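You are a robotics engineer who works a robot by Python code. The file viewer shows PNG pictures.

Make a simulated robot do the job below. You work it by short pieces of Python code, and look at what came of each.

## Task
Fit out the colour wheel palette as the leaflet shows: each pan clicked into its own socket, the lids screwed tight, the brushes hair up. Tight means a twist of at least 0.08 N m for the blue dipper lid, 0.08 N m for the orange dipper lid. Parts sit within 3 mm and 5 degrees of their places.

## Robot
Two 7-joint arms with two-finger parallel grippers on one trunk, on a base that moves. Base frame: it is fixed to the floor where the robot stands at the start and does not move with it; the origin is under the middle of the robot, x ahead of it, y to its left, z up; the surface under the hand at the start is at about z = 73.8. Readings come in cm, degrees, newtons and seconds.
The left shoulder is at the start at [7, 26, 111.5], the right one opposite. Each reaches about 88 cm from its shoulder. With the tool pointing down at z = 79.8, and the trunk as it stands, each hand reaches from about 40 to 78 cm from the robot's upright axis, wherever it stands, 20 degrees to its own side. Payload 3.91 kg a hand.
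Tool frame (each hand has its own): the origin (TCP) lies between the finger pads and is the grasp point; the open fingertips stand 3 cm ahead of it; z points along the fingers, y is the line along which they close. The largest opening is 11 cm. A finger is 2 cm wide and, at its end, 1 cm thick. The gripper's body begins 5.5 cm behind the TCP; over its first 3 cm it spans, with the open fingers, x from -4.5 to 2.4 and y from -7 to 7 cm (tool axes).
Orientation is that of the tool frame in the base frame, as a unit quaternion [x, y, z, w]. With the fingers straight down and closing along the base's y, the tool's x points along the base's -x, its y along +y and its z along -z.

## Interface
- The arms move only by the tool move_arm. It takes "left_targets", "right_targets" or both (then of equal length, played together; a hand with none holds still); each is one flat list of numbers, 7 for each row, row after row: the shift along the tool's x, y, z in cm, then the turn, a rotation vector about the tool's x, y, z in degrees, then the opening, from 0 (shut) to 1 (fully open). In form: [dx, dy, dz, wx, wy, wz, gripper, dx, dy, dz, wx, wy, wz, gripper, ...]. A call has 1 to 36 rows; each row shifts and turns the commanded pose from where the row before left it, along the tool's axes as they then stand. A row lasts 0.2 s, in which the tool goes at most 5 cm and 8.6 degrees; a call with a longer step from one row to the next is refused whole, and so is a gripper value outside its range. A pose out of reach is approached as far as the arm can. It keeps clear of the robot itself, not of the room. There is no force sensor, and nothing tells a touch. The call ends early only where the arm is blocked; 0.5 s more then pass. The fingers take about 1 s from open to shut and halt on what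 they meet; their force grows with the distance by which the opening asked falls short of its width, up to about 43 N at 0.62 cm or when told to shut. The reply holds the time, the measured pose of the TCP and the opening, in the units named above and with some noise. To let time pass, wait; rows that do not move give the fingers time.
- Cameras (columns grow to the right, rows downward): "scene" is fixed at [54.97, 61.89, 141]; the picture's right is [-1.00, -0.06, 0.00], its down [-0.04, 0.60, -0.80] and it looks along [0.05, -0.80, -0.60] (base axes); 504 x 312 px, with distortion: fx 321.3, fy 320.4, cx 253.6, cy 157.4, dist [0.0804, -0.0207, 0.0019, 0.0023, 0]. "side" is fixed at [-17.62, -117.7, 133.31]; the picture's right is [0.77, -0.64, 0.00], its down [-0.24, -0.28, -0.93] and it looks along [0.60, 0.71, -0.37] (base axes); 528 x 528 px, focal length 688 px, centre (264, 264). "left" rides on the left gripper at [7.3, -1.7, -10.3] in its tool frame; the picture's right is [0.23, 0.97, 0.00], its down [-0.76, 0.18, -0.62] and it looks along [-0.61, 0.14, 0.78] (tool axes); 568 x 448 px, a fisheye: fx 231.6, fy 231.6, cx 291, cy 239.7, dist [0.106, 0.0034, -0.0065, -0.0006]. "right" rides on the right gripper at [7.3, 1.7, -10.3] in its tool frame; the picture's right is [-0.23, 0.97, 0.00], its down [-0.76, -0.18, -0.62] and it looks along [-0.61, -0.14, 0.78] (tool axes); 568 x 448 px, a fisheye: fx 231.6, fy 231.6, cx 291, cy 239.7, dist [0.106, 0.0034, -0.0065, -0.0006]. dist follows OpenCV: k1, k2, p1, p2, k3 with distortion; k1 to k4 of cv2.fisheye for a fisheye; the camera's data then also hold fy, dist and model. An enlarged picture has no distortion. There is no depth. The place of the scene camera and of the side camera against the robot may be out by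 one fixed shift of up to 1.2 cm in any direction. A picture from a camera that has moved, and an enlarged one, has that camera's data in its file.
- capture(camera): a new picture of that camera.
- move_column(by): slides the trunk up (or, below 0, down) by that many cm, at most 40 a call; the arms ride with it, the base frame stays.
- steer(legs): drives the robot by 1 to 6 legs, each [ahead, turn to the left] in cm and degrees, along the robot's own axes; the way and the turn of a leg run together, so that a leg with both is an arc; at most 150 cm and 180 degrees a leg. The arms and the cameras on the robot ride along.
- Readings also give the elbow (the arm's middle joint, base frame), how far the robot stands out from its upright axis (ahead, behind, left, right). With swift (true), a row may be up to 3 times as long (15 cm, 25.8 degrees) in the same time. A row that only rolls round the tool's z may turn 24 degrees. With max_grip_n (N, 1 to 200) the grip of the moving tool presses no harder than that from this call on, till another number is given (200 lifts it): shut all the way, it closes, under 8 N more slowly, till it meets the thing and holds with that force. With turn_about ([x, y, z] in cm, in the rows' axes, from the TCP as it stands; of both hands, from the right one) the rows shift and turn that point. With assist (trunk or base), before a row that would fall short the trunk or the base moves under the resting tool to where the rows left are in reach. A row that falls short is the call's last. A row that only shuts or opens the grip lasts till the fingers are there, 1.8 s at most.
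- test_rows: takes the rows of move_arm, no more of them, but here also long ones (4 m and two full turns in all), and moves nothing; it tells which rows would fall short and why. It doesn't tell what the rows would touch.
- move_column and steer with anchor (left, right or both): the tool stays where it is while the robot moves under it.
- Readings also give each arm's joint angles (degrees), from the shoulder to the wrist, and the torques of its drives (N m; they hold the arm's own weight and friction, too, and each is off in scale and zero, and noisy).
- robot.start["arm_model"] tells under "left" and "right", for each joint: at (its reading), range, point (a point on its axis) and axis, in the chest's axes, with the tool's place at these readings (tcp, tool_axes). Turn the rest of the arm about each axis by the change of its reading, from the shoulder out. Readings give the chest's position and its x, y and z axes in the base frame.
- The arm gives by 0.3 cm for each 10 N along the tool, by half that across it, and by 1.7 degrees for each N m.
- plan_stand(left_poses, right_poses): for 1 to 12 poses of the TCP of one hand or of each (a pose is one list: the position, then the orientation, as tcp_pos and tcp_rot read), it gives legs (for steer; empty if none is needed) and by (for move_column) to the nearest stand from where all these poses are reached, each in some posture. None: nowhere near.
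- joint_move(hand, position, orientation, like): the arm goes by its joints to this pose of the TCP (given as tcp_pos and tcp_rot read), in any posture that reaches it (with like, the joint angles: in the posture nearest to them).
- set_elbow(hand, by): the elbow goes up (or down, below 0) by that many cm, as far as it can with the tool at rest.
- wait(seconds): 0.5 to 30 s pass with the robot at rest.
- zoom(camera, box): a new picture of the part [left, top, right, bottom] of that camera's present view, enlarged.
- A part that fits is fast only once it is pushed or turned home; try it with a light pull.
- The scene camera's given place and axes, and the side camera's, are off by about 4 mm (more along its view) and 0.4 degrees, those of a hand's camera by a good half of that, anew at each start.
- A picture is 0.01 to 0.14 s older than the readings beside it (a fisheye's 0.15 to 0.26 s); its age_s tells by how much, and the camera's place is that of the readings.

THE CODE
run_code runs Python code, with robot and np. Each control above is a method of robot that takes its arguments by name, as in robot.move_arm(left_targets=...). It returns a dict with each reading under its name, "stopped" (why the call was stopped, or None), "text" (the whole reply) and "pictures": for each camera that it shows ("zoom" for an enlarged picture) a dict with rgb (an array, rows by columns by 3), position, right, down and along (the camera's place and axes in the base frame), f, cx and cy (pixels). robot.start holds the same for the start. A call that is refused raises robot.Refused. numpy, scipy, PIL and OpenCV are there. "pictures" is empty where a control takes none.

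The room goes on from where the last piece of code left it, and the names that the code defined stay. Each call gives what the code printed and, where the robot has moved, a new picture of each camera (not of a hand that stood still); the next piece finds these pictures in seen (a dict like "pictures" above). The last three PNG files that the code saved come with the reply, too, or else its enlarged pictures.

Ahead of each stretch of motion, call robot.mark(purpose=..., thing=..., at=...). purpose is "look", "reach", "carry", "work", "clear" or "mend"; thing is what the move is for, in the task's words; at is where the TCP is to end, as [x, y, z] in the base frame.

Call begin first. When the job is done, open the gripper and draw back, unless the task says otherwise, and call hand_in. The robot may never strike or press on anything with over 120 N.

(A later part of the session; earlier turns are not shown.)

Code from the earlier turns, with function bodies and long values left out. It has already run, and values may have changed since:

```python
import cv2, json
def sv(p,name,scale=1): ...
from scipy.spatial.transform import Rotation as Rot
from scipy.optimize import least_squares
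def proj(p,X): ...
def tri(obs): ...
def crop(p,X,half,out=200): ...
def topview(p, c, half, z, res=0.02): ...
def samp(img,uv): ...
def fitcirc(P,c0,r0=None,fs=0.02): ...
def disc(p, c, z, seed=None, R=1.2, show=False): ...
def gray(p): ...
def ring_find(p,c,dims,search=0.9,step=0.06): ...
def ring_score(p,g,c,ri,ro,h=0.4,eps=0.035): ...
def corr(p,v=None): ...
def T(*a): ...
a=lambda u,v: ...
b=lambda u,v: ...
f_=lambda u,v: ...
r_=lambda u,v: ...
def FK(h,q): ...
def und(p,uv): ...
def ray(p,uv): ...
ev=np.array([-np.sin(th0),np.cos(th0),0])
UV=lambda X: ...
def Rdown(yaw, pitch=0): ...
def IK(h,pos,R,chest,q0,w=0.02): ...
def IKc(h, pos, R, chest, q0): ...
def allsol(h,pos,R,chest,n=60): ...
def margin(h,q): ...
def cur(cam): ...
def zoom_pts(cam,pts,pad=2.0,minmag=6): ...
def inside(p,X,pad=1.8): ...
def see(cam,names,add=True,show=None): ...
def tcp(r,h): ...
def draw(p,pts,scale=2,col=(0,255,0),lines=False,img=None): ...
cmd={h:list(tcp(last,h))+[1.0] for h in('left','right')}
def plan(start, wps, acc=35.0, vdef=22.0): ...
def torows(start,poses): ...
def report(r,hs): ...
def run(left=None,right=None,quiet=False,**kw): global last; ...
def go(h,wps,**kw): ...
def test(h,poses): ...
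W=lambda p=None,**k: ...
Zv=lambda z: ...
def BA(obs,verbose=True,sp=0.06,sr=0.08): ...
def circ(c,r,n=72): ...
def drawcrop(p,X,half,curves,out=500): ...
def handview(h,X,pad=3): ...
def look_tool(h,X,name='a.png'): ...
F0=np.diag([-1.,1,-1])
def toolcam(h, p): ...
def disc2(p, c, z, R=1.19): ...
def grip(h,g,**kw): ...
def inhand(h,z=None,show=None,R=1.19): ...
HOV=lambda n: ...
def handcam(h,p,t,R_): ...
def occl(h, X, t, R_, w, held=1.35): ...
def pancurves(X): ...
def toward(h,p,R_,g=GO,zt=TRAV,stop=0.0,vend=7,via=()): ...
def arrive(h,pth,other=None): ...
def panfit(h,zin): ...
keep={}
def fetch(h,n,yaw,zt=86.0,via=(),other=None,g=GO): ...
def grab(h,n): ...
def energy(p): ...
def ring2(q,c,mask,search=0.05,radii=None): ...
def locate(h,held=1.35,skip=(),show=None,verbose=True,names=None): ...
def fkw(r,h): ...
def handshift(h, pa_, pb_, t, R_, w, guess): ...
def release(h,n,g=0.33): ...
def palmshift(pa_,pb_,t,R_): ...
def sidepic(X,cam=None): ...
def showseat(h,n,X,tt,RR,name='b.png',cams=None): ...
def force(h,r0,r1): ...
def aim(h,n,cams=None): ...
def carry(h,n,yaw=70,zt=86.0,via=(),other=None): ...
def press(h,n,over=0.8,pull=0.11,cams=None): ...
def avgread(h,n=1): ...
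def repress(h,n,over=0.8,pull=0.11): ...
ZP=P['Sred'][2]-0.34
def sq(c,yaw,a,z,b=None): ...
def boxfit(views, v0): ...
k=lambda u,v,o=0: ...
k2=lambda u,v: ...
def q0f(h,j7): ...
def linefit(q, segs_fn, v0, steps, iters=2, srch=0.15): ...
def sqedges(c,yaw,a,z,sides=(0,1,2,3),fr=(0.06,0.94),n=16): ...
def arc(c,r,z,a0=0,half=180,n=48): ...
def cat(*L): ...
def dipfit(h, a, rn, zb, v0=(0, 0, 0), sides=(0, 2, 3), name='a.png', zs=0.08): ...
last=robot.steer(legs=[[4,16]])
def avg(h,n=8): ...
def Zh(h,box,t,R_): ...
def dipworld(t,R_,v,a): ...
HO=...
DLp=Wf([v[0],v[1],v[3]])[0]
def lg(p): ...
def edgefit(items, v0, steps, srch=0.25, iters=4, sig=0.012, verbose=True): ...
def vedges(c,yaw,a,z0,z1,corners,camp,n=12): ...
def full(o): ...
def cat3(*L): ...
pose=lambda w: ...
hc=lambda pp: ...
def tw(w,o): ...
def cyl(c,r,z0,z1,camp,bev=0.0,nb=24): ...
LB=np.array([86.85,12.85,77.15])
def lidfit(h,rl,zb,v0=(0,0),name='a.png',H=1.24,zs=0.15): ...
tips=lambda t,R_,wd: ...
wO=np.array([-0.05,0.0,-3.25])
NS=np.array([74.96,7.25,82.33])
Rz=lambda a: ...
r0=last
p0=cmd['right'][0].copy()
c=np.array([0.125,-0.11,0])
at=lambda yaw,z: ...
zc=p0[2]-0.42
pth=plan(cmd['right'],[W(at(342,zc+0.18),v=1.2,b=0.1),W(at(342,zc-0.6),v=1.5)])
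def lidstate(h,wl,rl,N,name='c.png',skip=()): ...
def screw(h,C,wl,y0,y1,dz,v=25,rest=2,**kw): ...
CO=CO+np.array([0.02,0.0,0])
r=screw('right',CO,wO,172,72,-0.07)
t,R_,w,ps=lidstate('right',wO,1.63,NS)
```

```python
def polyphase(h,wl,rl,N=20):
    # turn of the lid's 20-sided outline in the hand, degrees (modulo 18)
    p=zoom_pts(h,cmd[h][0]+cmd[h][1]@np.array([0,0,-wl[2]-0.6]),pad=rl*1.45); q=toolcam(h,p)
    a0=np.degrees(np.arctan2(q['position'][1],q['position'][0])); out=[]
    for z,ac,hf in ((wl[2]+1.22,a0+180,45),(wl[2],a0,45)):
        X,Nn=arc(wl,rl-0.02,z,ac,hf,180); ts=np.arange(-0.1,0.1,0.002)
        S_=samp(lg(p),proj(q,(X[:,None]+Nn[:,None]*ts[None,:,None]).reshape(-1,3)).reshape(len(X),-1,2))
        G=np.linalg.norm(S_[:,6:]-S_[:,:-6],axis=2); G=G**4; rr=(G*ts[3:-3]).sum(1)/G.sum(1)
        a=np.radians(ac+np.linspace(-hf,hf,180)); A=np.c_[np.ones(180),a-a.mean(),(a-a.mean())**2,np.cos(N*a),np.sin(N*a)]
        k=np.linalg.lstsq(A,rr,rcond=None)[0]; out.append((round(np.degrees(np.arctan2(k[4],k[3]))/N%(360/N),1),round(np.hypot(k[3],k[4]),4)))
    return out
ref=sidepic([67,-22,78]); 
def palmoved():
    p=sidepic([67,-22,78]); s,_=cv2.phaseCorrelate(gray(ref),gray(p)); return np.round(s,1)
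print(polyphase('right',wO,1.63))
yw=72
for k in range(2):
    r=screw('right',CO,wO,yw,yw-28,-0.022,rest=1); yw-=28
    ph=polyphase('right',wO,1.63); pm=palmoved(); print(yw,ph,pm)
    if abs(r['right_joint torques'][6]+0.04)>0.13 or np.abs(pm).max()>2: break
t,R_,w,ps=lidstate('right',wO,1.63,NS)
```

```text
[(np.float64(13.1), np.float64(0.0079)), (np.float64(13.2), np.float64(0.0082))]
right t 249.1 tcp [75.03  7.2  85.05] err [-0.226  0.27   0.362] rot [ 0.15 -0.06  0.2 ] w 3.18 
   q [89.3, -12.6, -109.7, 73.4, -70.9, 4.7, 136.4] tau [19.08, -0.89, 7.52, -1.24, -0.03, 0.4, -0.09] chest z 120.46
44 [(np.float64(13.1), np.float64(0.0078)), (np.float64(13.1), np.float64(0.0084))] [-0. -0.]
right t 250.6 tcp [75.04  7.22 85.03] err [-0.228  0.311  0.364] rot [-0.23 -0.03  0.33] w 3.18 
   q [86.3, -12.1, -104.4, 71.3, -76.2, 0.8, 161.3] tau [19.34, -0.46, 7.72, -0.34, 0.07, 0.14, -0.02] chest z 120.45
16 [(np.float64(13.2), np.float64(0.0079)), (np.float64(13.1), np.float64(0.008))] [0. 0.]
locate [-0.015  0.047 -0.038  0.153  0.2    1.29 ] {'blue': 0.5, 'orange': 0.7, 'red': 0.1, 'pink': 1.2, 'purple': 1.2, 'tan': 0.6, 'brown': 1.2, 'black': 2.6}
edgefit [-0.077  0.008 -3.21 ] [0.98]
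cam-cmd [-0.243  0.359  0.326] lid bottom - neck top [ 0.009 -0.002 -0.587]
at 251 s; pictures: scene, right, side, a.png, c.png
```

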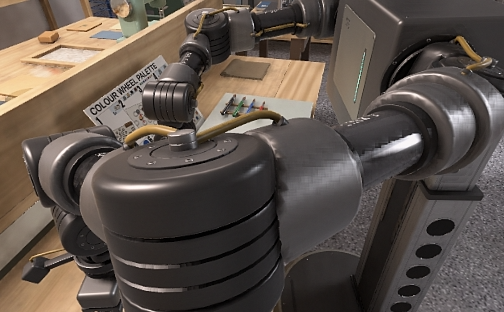

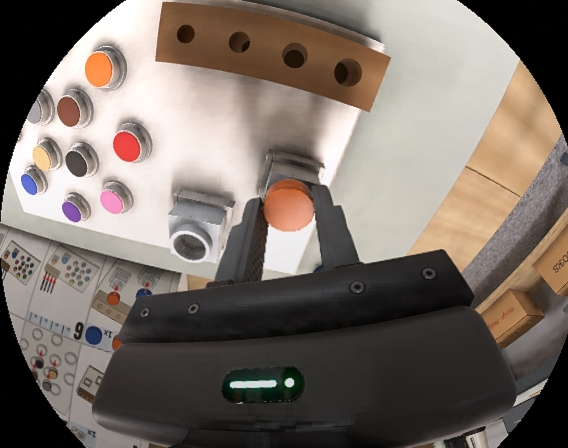

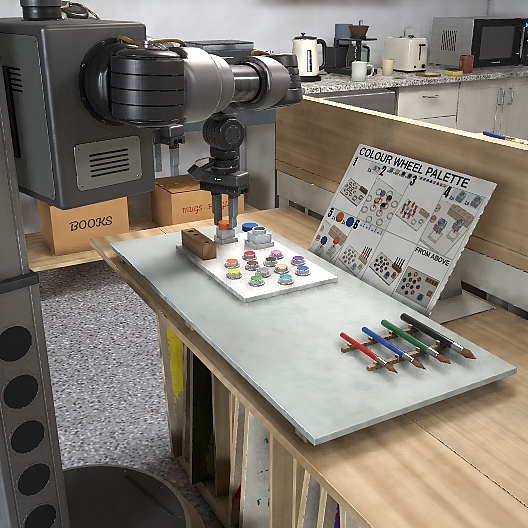

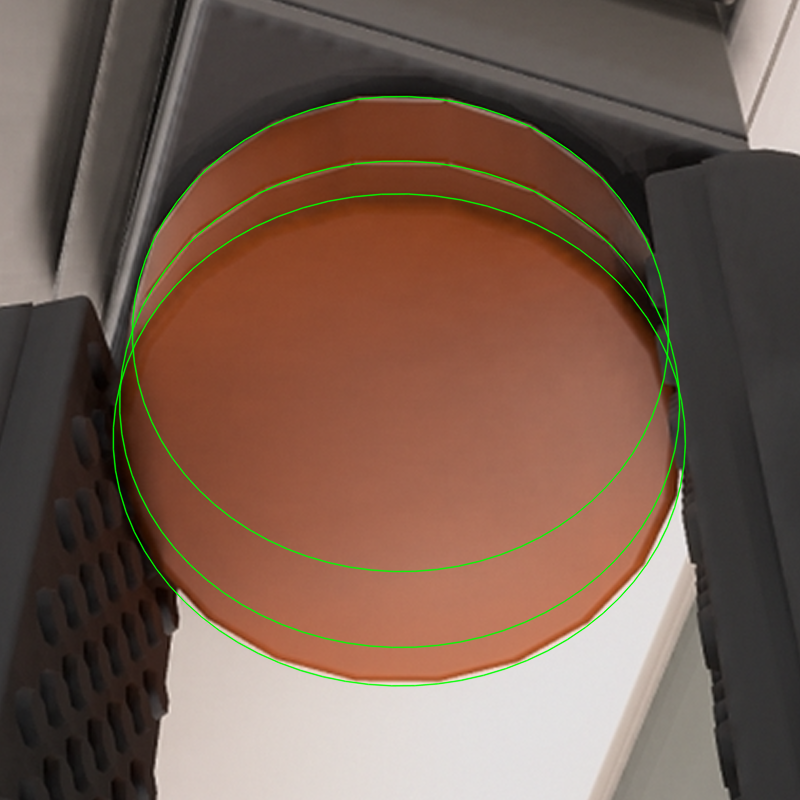

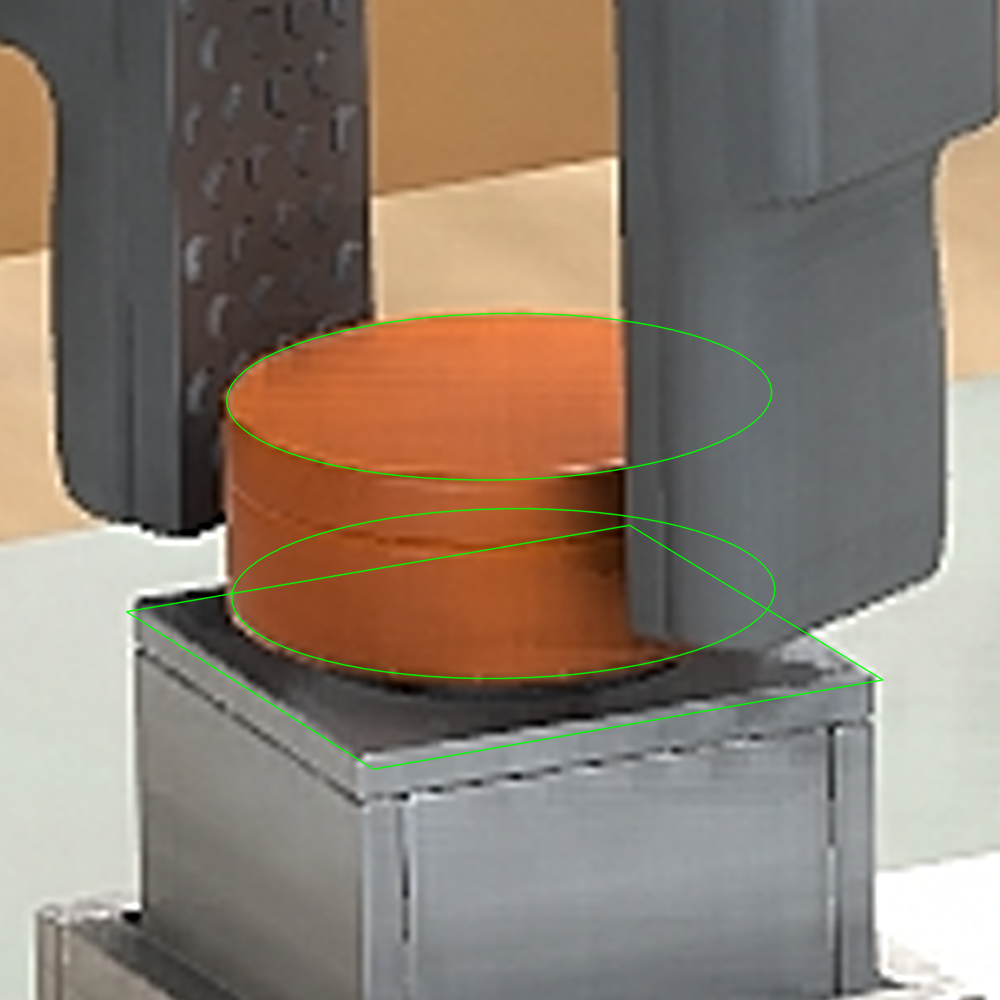

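```python
keep['r9','holes']=handcam('right',zoom_pts('right',np.array(list(HO.values())),pad=2),t,R_)
def rollback(h,y0,dy,go_,up):
    p=cmd[h][0]+Zv(up); rows=[[p,Rdown(y0),0.0],[p,Rdown(y0),go_]]
    n=int(np.ceil(abs(dy)/23.5))+2; wts=np.ones(n); wts[[0,-1]]=0.33; wts[[1,-2]]=0.72; a=np.cumsum(wts)/wts.sum()*dy
    rows+=[[p,Rdown(y0+x),go_] for x in a]
    run(**{h:rows+[rows[-1]]},quiet=True)
    return y0+dy
yw=rollback('right',16,288,0.40,0.2)
report(last,['right'])
t,R_,res=locate('right',held=1.8); print(t,t-cmd['right'][0])
w=lidfit('right',1.63,-3.25,zs=0.1)
ps=sidepic(NS); sv(drawcrop(ps,NS,3.4,[sq(NS,-10.8,3.39,ZP+3.12)],1000),'c.png')
```

```text
right t 254.9 tcp [75.04  7.18 85.04] err [-0.228  0.271  0.174] rot [-0.1   0.05  0.05] w 4.32 
   q [94.9, -15.0, -120.4, 76.1, -60.1, 12.0, -117.4] tau [19.65, 0.6, 7.71, -2.28, -0.06, 0.23, -0.02] chest z 120.86
locate [-0.031  0.057 -0.028  0.009 -0.003 -0.007] {'orange': 0.1}
[75.009  7.237 85.012] [-0.259  0.329  0.146]
edgefit [-0.087  0.027 -3.216] [1.0]
at 255 s; pictures: scene, right, side, a.png, c.png
```

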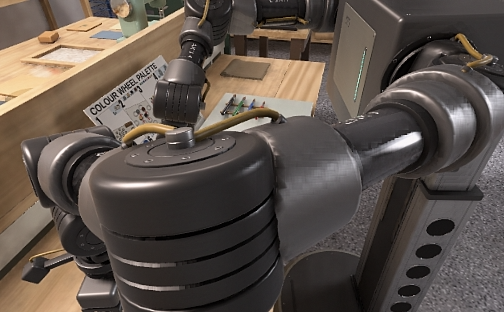

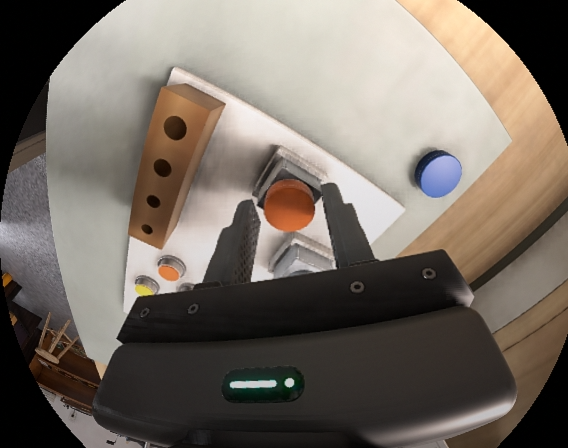

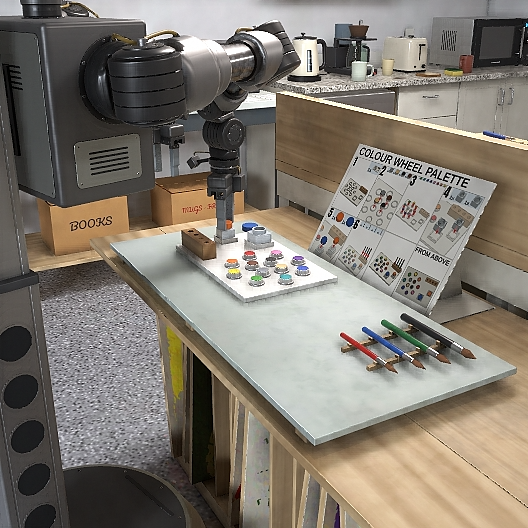

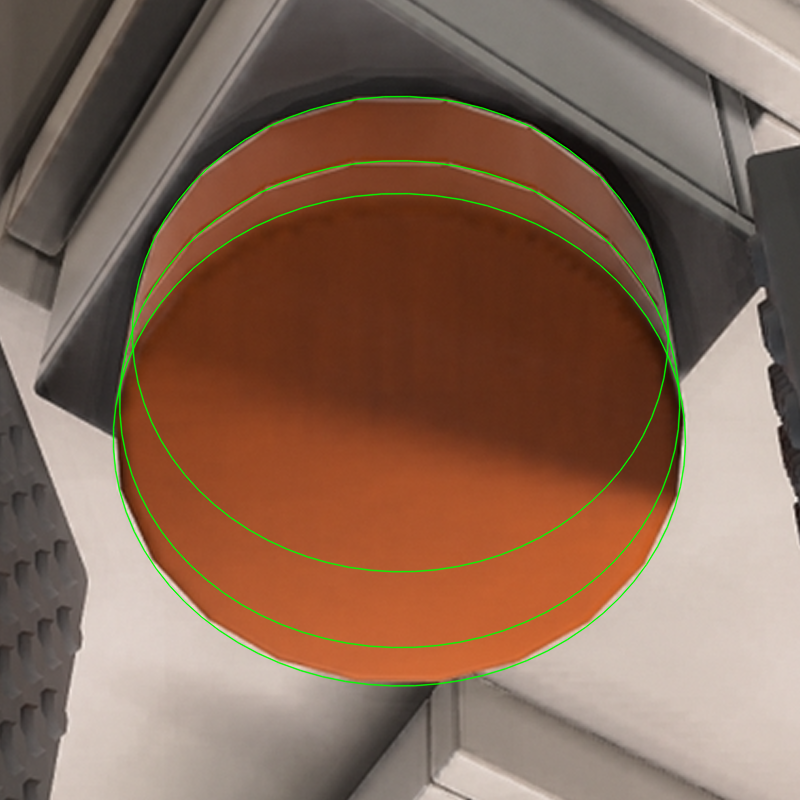

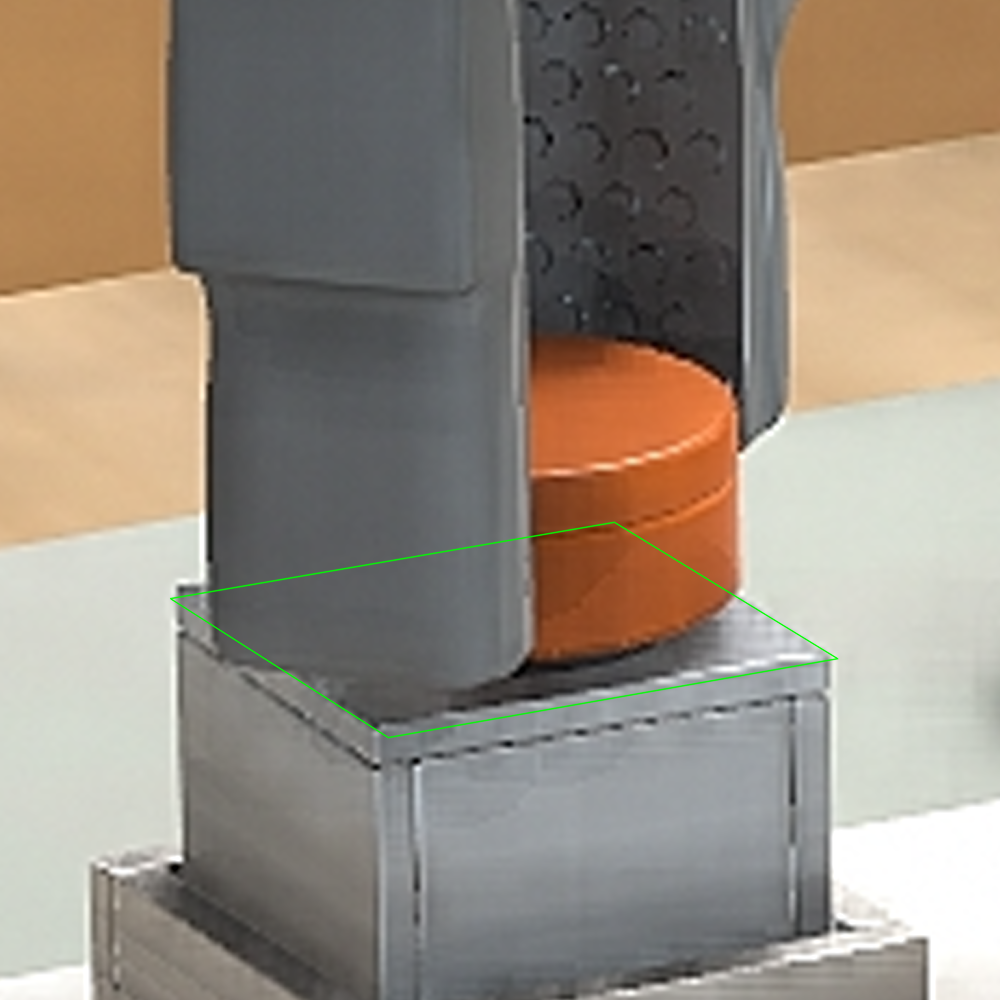

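```python
CO=cmd['right'][0]+Rz(yw).apply([wO[0],wO[1],0])
grip('right',0.0,quiet=True)
ph0=polyphase('right',wO,1.63); print(ph0)
tot=326
for k in range(8):
    r=screw('right',CO,wO,yw,yw-34,-0.028-(0.12 if k==0 else 0),rest=1,quiet=True); yw-=34; tot+=34
    ph=polyphase('right',wO,1.63); pm=palmoved(); t,R_=tcp(r,'right')
    print(tot,'tau7',r['right_joint torques'][6],'q7',r['right_joint angles'][6],'dz',round(t[2]-cmd['right'][0][2],2),'rot',np.degrees(Rot.from_matrix(R_@cmd['right'][1].T).as_rotvec())[2].round(2),[float(x[0]) for x in ph],pm)
    if abs(r['right_joint torques'][6]+0.05)>0.13 or np.abs(pm).max()>2 or abs(ph[0][0]-ph0[0][0])>0.7: break
t,R_,w,ps=lidstate('right',wO,1.63,NS)
```

```text
[(np.float64(13.9), np.float64(0.0082)), (np.float64(14.1), np.float64(0.0081))]
360 tau7 -0.14 q7 -87.6 dz 0.27 rot 0.16 [13.9, 15.3] [ 0. -0.]
394 tau7 -0.14 q7 -55.1 dz 0.35 rot 0.31 [14.0, 14.6] [ 0. -0.]
428 tau7 0.0 q7 -22.4 dz 0.34 rot 0.15 [12.8, 14.2] [ 0. -0.]
locate [ 0.112  0.04  -0.102 -0.003  0.051  0.901] {'blue': 0.1, 'teal': 1.2, 'pink': 1.1, 'purple': 0.5, 'tan': 0.6}
edgefit [-0.045 -0.014 -3.238] [0.93]
cam-cmd [-0.151  0.328  0.236] lid bottom - neck top [ 0.126  0.029 -0.682]
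at 261 s; pictures: scene, right, side, a.png, c.png
```

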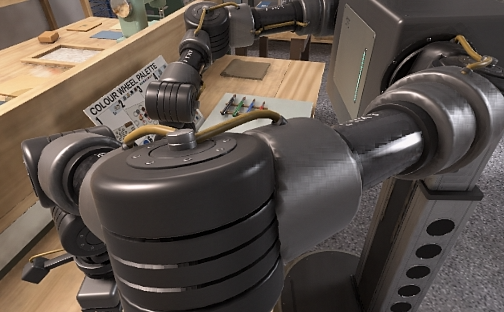

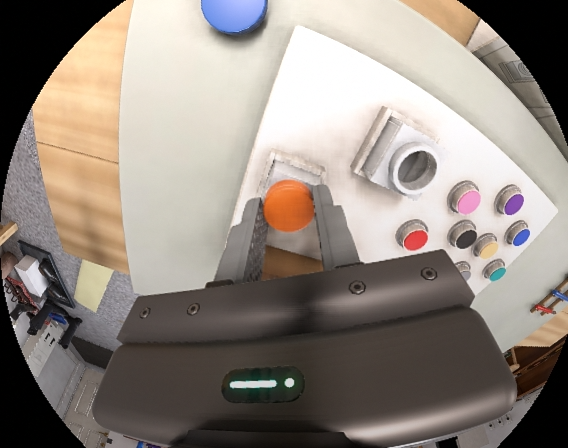

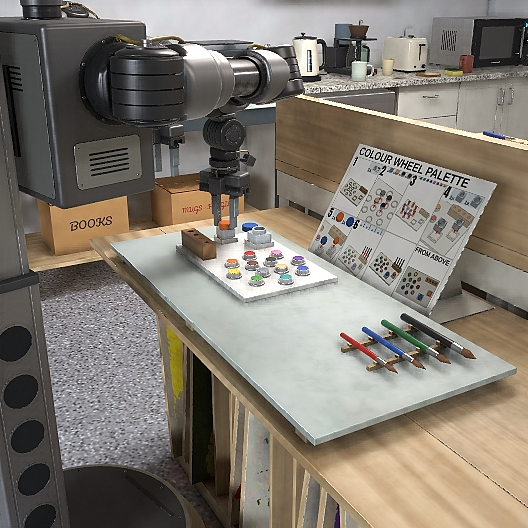

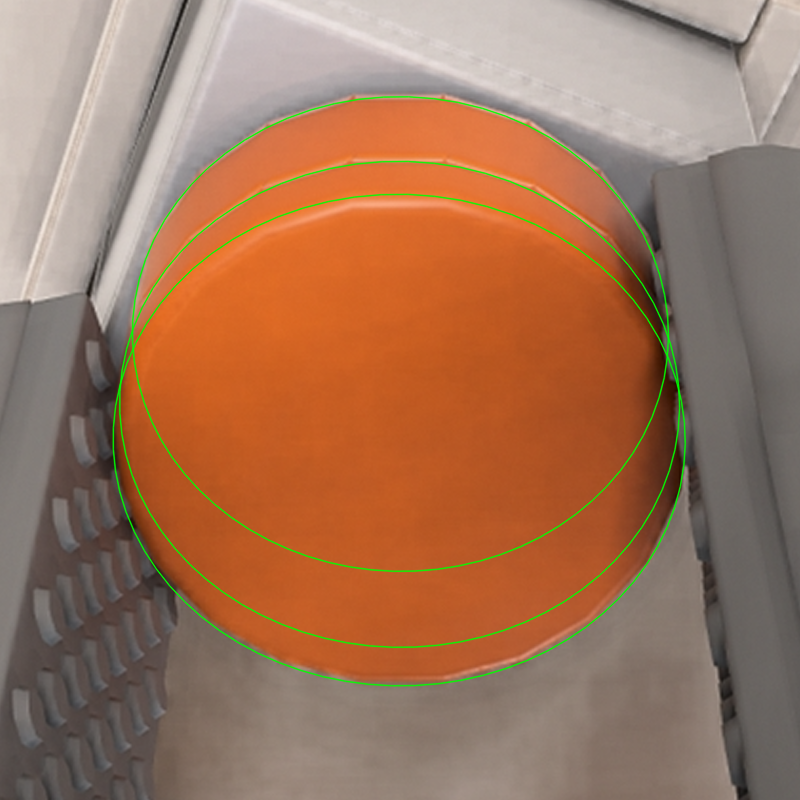

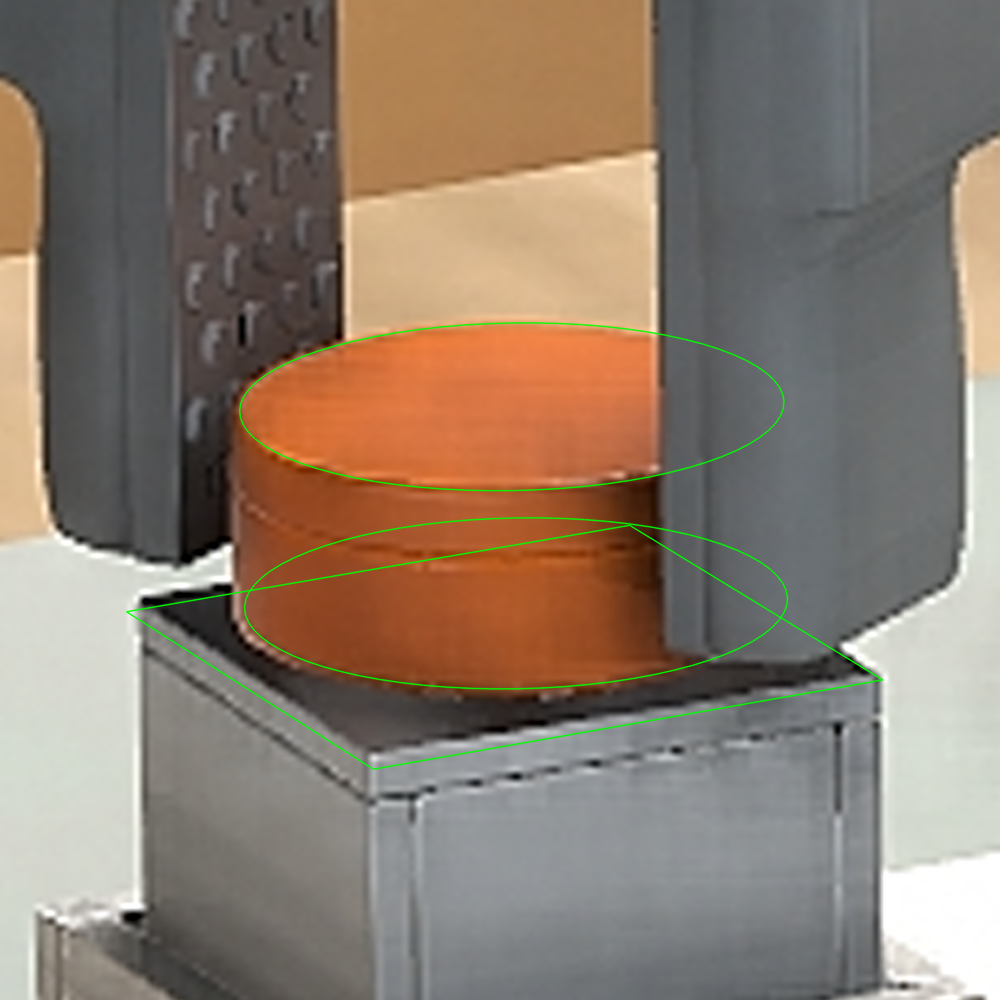

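```python
CO=CO+np.array([-0.03,-0.01,0])
for k in range(5):
    r=screw('right',CO,wO,yw,yw-34,-0.028,rest=1,quiet=True); yw-=34; tot+=34
    ph=polyphase('right',wO,1.63); pm=palmoved(); t,R_=tcp(r,'right')
    print(tot,'tau7',r['right_joint torques'][6],'q7',r['right_joint angles'][6],'dz',round(t[2]-cmd['right'][0][2],2),'rot',np.degrees(Rot.from_matrix(R_@cmd['right'][1].T).as_rotvec())[2].round(2),[float(x[0]) for x in ph],pm)
    if abs(r['right_joint torques'][6]+0.06)>0.14 or np.abs(pm).max()>2 or min(abs(ph[i][0]-14.1) for i in(0,1))>1.0: break
t,R_,w,ps=lidstate('right',wO,1.63,NS)
```

```text
462 tau7 0.02 q7 12.2 dz 0.36 rot 0.07 [13.8, 13.9] [ 0. -0.]
496 tau7 -0.06 q7 46.3 dz 0.17 rot 0.1 [13.9, 12.6] [ 0. -0.]
530 tau7 0.05 q7 80.8 dz 0.17 rot -0.02 [14.0, 13.4] [ 0. -0.]
564 tau7 0.26 q7 114.4 dz 0.07 rot 0.9 [15.5, 16.7] [ 0. -0.]
locate [ 0.006 -0.015  0.001  0.002  0.004  0.015] {'red': 0.3, 'pink': 0.3}
edgefit [-0.139  0.002 -3.116] [0.97]
cam-cmd [-0.244  0.379  0.071] lid bottom - neck top [ 0.005  0.06  -0.959]
at 268 s; pictures: scene, right, side, a.png, c.png
```

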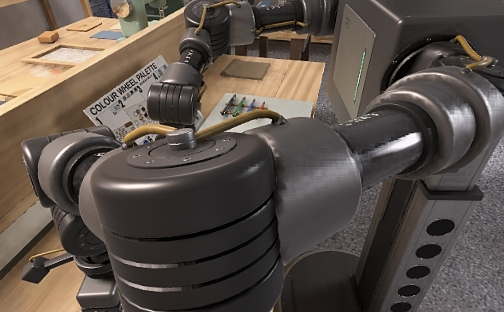

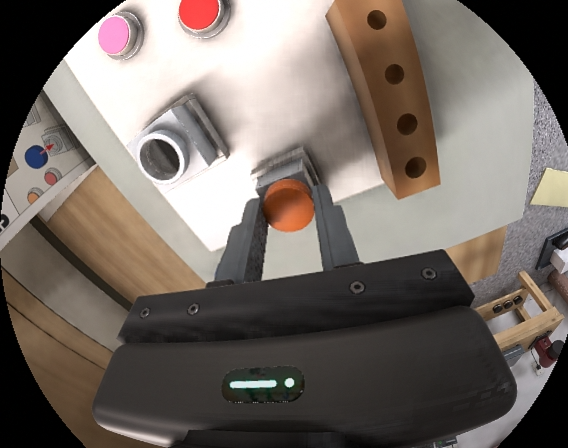

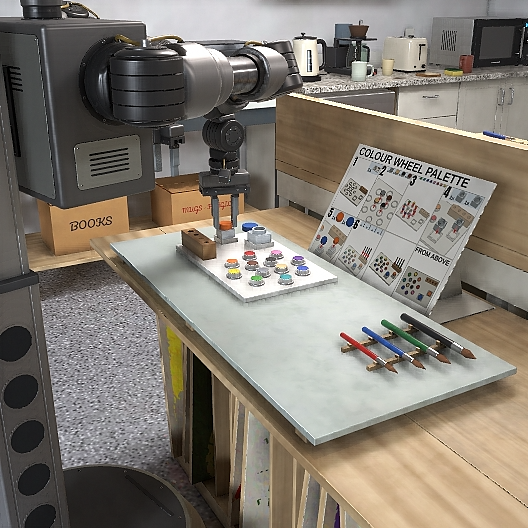

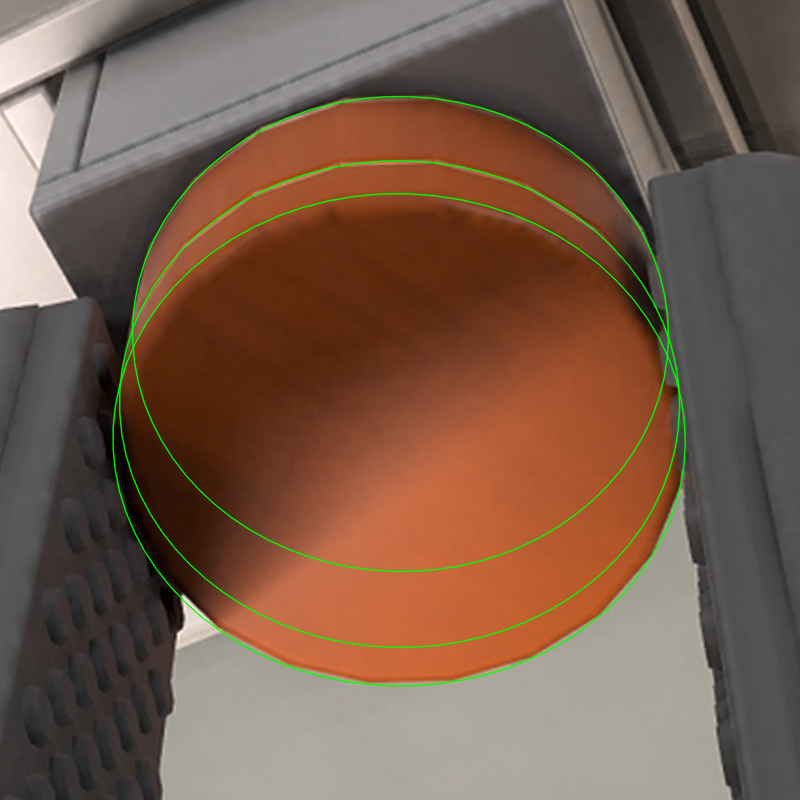

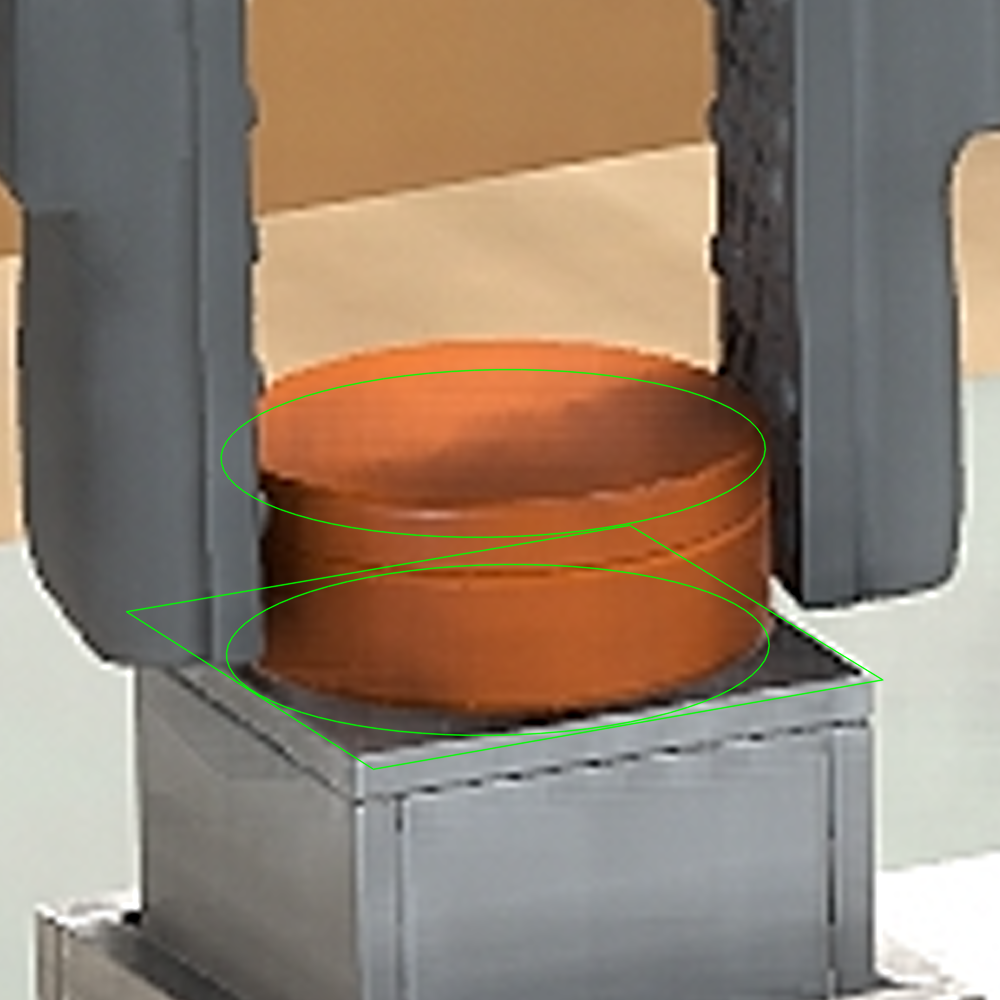

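```python
qb1=keep['b1','all']; qs=keep['s2','br']
names=['black','green','blue','red']
tipH={'black':(130,140),'green':(350,206),'blue':(550,251),'red':(735,321)}; tipS={'red':(357,568),'blue':(508,546),'green':(643,516),'black':(783,490)}
ferH={'black':(206,433),'green':(386,476),'blue':(549,506),'red':(703,554)}
for n in names:
    X,e=tri([(qb1,np.array(tipH[n])/1.6),(qs,np.array(tipS[n])/1.6)]); print(n,'tip',X,np.round(e,3),UV(X))
def rod(E,d,r,s0,s1,camp,n=20):
    X=E+np.outer(np.linspace(s0,s1,n),d); v_=X-camp; v_-=np.outer(v_@d,d); L=np.linalg.norm(v_,axis=1)[:,None]; v_/=L
    N=np.cross(d,v_); k=r/L; o=[]
    for s_ in(-1,1):
        U=s_*N*np.sqrt(1-k*k)-v_*k; o.append((X+U*r,U,np.tile(d,(n,1))))
    return cat3(*o)
def ring3(E,d,r,toward_,half=60,n=14):
    a=toward_-d*(toward_@d); a/=np.linalg.norm(a); b=np.cross(d,a); th=np.radians(np.linspace(-half,half,n))
    U=np.outer(np.cos(th),a)+np.outer(np.sin(th),b); return E+U*r,np.tile(d,(n,1)),np.cross(d,U)
old={'red':((58.56,-59.1),(61.40,-44.39),78.12,.4),'blue':((62.73,-61.2),(65.72,-45.52),78.19,.45),'green':((67.02,-62.8),(70.11,-46.16),78.35,.55),'black':((71.27,-64.6),(74.56,-46.99),78.45,.65)}
dirv=lambda a,e=0:np.array([np.cos(np.radians(a))*np.cos(np.radians(e)),np.sin(np.radians(a))*np.cos(np.radians(e)),np.sin(np.radians(e))])
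BR={}
for n in names:
    tp,en,z,r_=old[n]; E0=np.r_[en[0]-0.3,en[1]+0.2,z+0.05]
    lo={'black':1,'green':4.5,'blue':5,'red':2}[n]; hi={'black':11.5,'green':11,'blue':10,'red':9}[n]
    f1=lambda w:rod(w[:3],dirv(w[3]),w[4],lo,hi,qb1['position'])
    f2=lambda w:cat3(rod(w[:3],dirv(w[3]),w[4],0.4,hi,qs['position']),ring3(w[:3],dirv(w[3]),w[4]-0.02,qs['position']-w[:3],60))
    w=edgefit([(qb1,lambda w:qb1,f1,1),(qs,lambda w:qs,f2,1)],np.r_[E0,259.2,r_],np.array([.3,.3,.2,1,.1]),srch=0.3,iters=5); BR[n]=w
def showrod(q,X,half,out=900):
    cs=[]
    for n in names:
        w=BR[n]; d=dirv(w[3]); o=rod(w[:3],d,w[4],0,12,q['position'],2)[0]; cs+=[o[:2],o[2:],ring3(w[:3],d,w[4],Zv(1),180,36)[0]]
    return drawcrop(q,X,half,cs,out)
sv(showrod(qb1,[66,-53,78.3],11,1100),'a.png'); sv(showrod(qs,[66,-52,78.3],10,1100),'b.png')
```

```text
black tip [ 71.006 -64.425  78.648] [0.114 0.114] [[ 81.82  -49.978  78.648]]
green tip [ 66.802 -62.597  78.507] [0.138 0.138] [[ 77.348 -48.971  78.507]]
blue tip [ 62.566 -61.033  78.373] [0.131 0.131] [[ 72.895 -48.228  78.373]]
red tip [ 58.368 -58.97   78.289] [0.12 0.12] [[ 68.384 -46.988  78.289]]
edgefit [ 74.111 -46.949  78.675 259.251   0.681] [0.97, 1.0]
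edgefit [ 69.782 -46.046  78.53  259.06    0.573] [1.0, 0.93]
edgefit [ 65.594 -45.224  78.241 259.398   0.493] [1.0, 1.0]
edgefit [ 61.201 -44.155  78.2   259.366   0.439] [0.97, 1.0]
at 268 s; pictures: a.png, b.png
```

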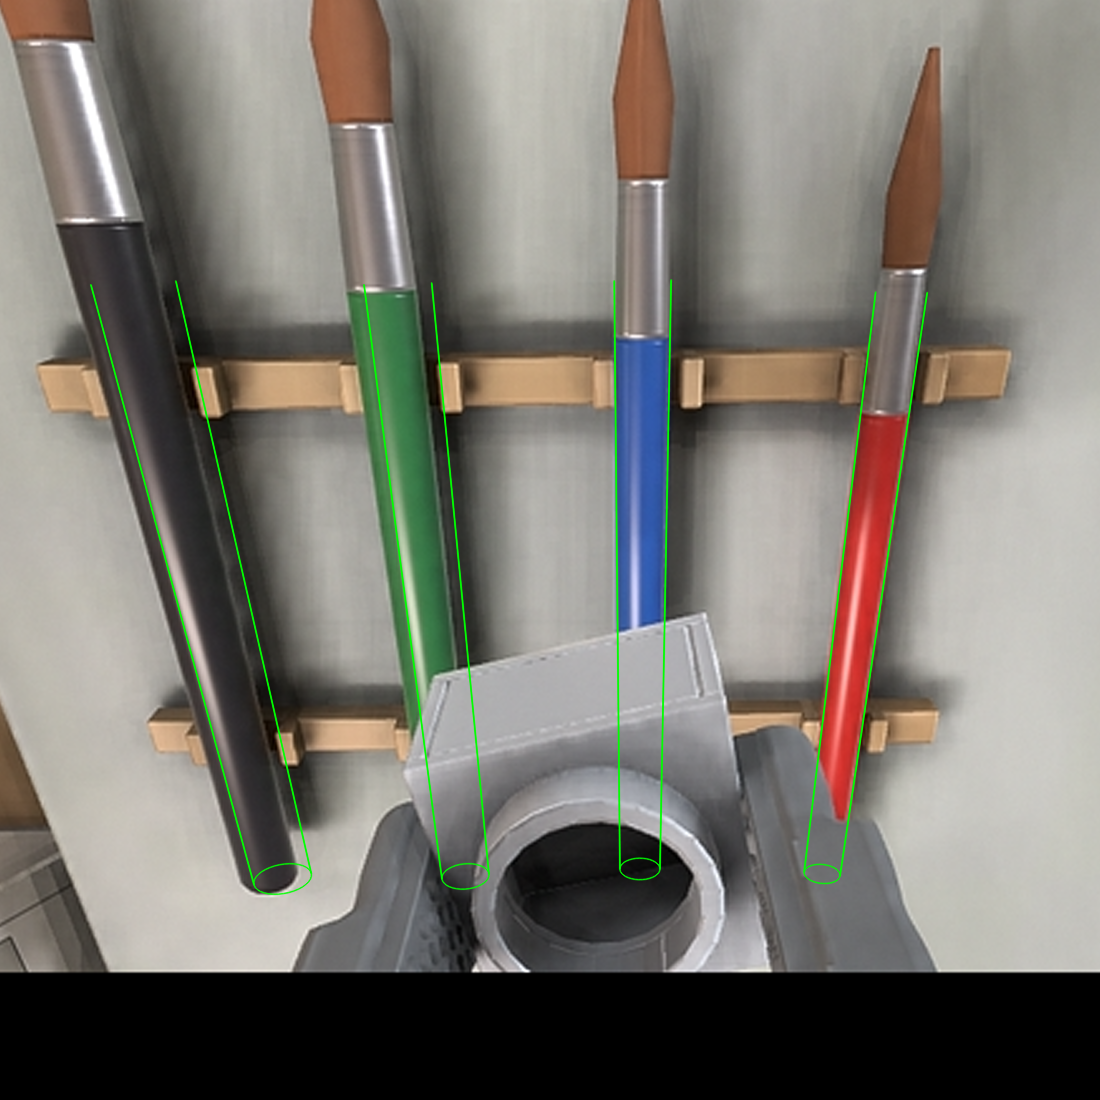

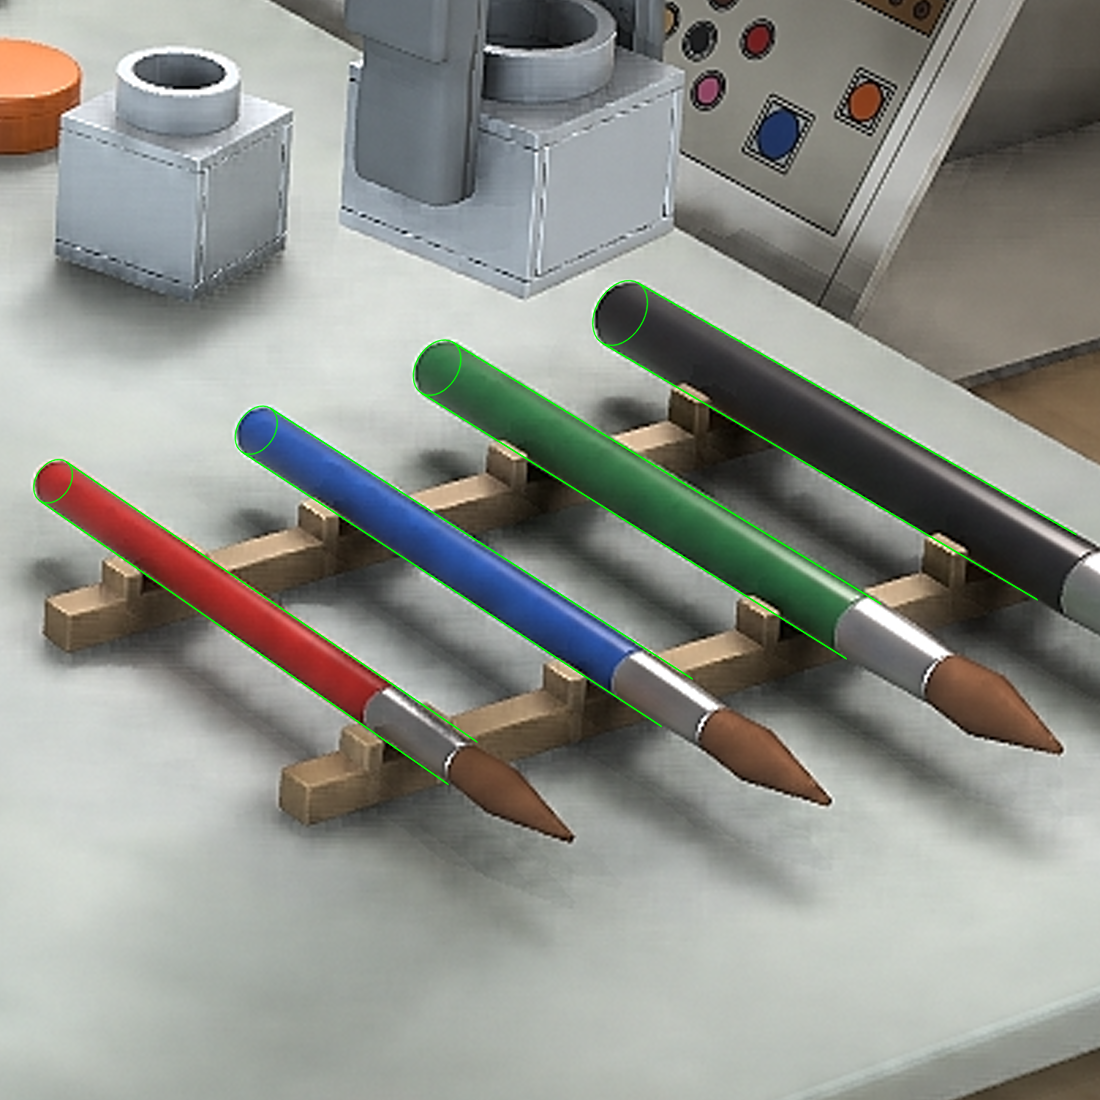

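```python
def shifted(q,d,rv=(0,0,0)):
    q2=dict(q); q2['position']=q['position']+d
    M=Rot.from_rotvec(np.radians(rv)).as_matrix()
    for k in('right','down','along'): q2[k]=M@np.array(q[k])
    return q2
# hand shift from the held dipper in the side picture
t0,R0=np.array([65.3,-51.14,89.25]),Rdown(91.6); vL=np.array([-0.06,-0.017,0,-4.6])
pose=lambda w:(t0+w[:3],Rot.from_rotvec(np.radians(w[3:6])).as_matrix()@R0)
w=edgefit([(qs,lambda w:qs,lambda w:tw(w,cat3(sqedges(vL,0,4.17,-4.6,(3,1),n=10),sqedges(vL,0,4.17,-4.6,(2,)),sqedges(vL,0,4.17,-1.5,(3,)),vedges(vL,0,4.17,-4.4,-1.8,(0,2),F0@R0.T@(qs['position']-t0)))),1)],np.zeros(6),np.array([.2,.2,.1,.1,.1,.2]),srch=0.3)
t,R_=pose(w); Wf=dipworld(t,R_,vL,4.17)
sv(drawcrop(qs,t-Zv(3),4,[Wf(sq(vL,0,4.17,-4.6)),Wf(sq(vL,0,4.17,-1.5))],700),'c.png')
# tips
def f(d):
    o=[]
    for n in names:
        X,e=tri([(shifted(qb1,d),np.array(tipH[n])/1.6),(qs,np.array(tipS[n])/1.6)]); o.append(e[0]/0.02)
    return np.r_[o,(d-w[:3])/np.array([0.1,0.1,0.08])]
d=least_squares(f,[0.05,-0.1,0]).x; print('hand shift',d)
qb2=shifted(qb1,d); TIP={}
for n in names:
    TIP[n],e=tri([(qb2,np.array(tipH[n])/1.6),(qs,np.array(tipS[n])/1.6)]); print(n,TIP[n],np.round(e,3),UV(TIP[n]))
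for n in names:
    r_=old[n][3]+0.02; L=(BR[n][:3]-TIP[n])@ev; E0=TIP[n]+ev*L
    lo={'black':1,'green':4.5,'blue':5,'red':2}[n]; hi={'black':11.5,'green':11,'blue':10,'red':9}[n]
    f1=lambda w:rod(w[:3],dirv(w[3]),w[4],lo,hi,qb2['position'])
    f2=lambda w:cat3(rod(w[:3],dirv(w[3]),w[4],0.4,hi,qs['position']),ring3(w[:3],dirv(w[3]),w[4]-0.02,qs['position']-w[:3],60))
    BR[n]=edgefit([(qb2,lambda w:qb2,f1,1),(qs,lambda w:qs,f2,1)],np.r_[E0,259.2,r_],np.array([.1,.2,.1,1,.1]),srch=0.12,iters=4)
    print('   ',UV(BR[n][:3]),'len',(BR[n][:3]-TIP[n])@ev)
sv(showrod(qb2,[66,-53,78.3],11,1100),'a.png'); sv(showrod(qs,[66,-52,78.3],10,1100),'b.png')
```

```text
edgefit [-0.018 -0.042 -0.054  0.002 -0.004  0.009] [0.99]
hand shift [-0.172  0.171 -0.054]
black [ 70.928 -64.346  78.599] [0.008 0.008] [[ 81.729 -49.915  78.599]]
green [ 66.707 -62.516  78.488] [0.014 0.014] [[ 77.24  -48.909  78.488]]
blue [ 62.47  -60.953  78.381] [0.01 0.01] [[ 72.785 -48.167  78.381]]
red [ 58.283 -58.892  78.319] [0.005 0.005] [[ 68.285 -46.928  78.319]]
edgefit [ 74.212 -46.887  78.61  259.284   0.686] [1.0, 1.0]
    [[ 81.684 -32.151  78.61 ]] len 17.764670859481267
edgefit [ 69.825 -46.031  78.503 259.226   0.59 ] [1.0, 0.96]
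    [[ 77.214 -32.131  78.503]] len 16.777733150835825
edgefit [ 65.39  -45.38   78.386 259.299   0.488] [1.0, 0.96]
    [[ 72.735 -32.323  78.386]] len 15.844496756486276
edgefit [ 61.033 -44.274  78.325 259.37    0.431] [0.95, 0.98]
    [[ 68.249 -32.054  78.325]] len 14.874130586193603
at 268 s; pictures: c.png, a.png, b.png
```

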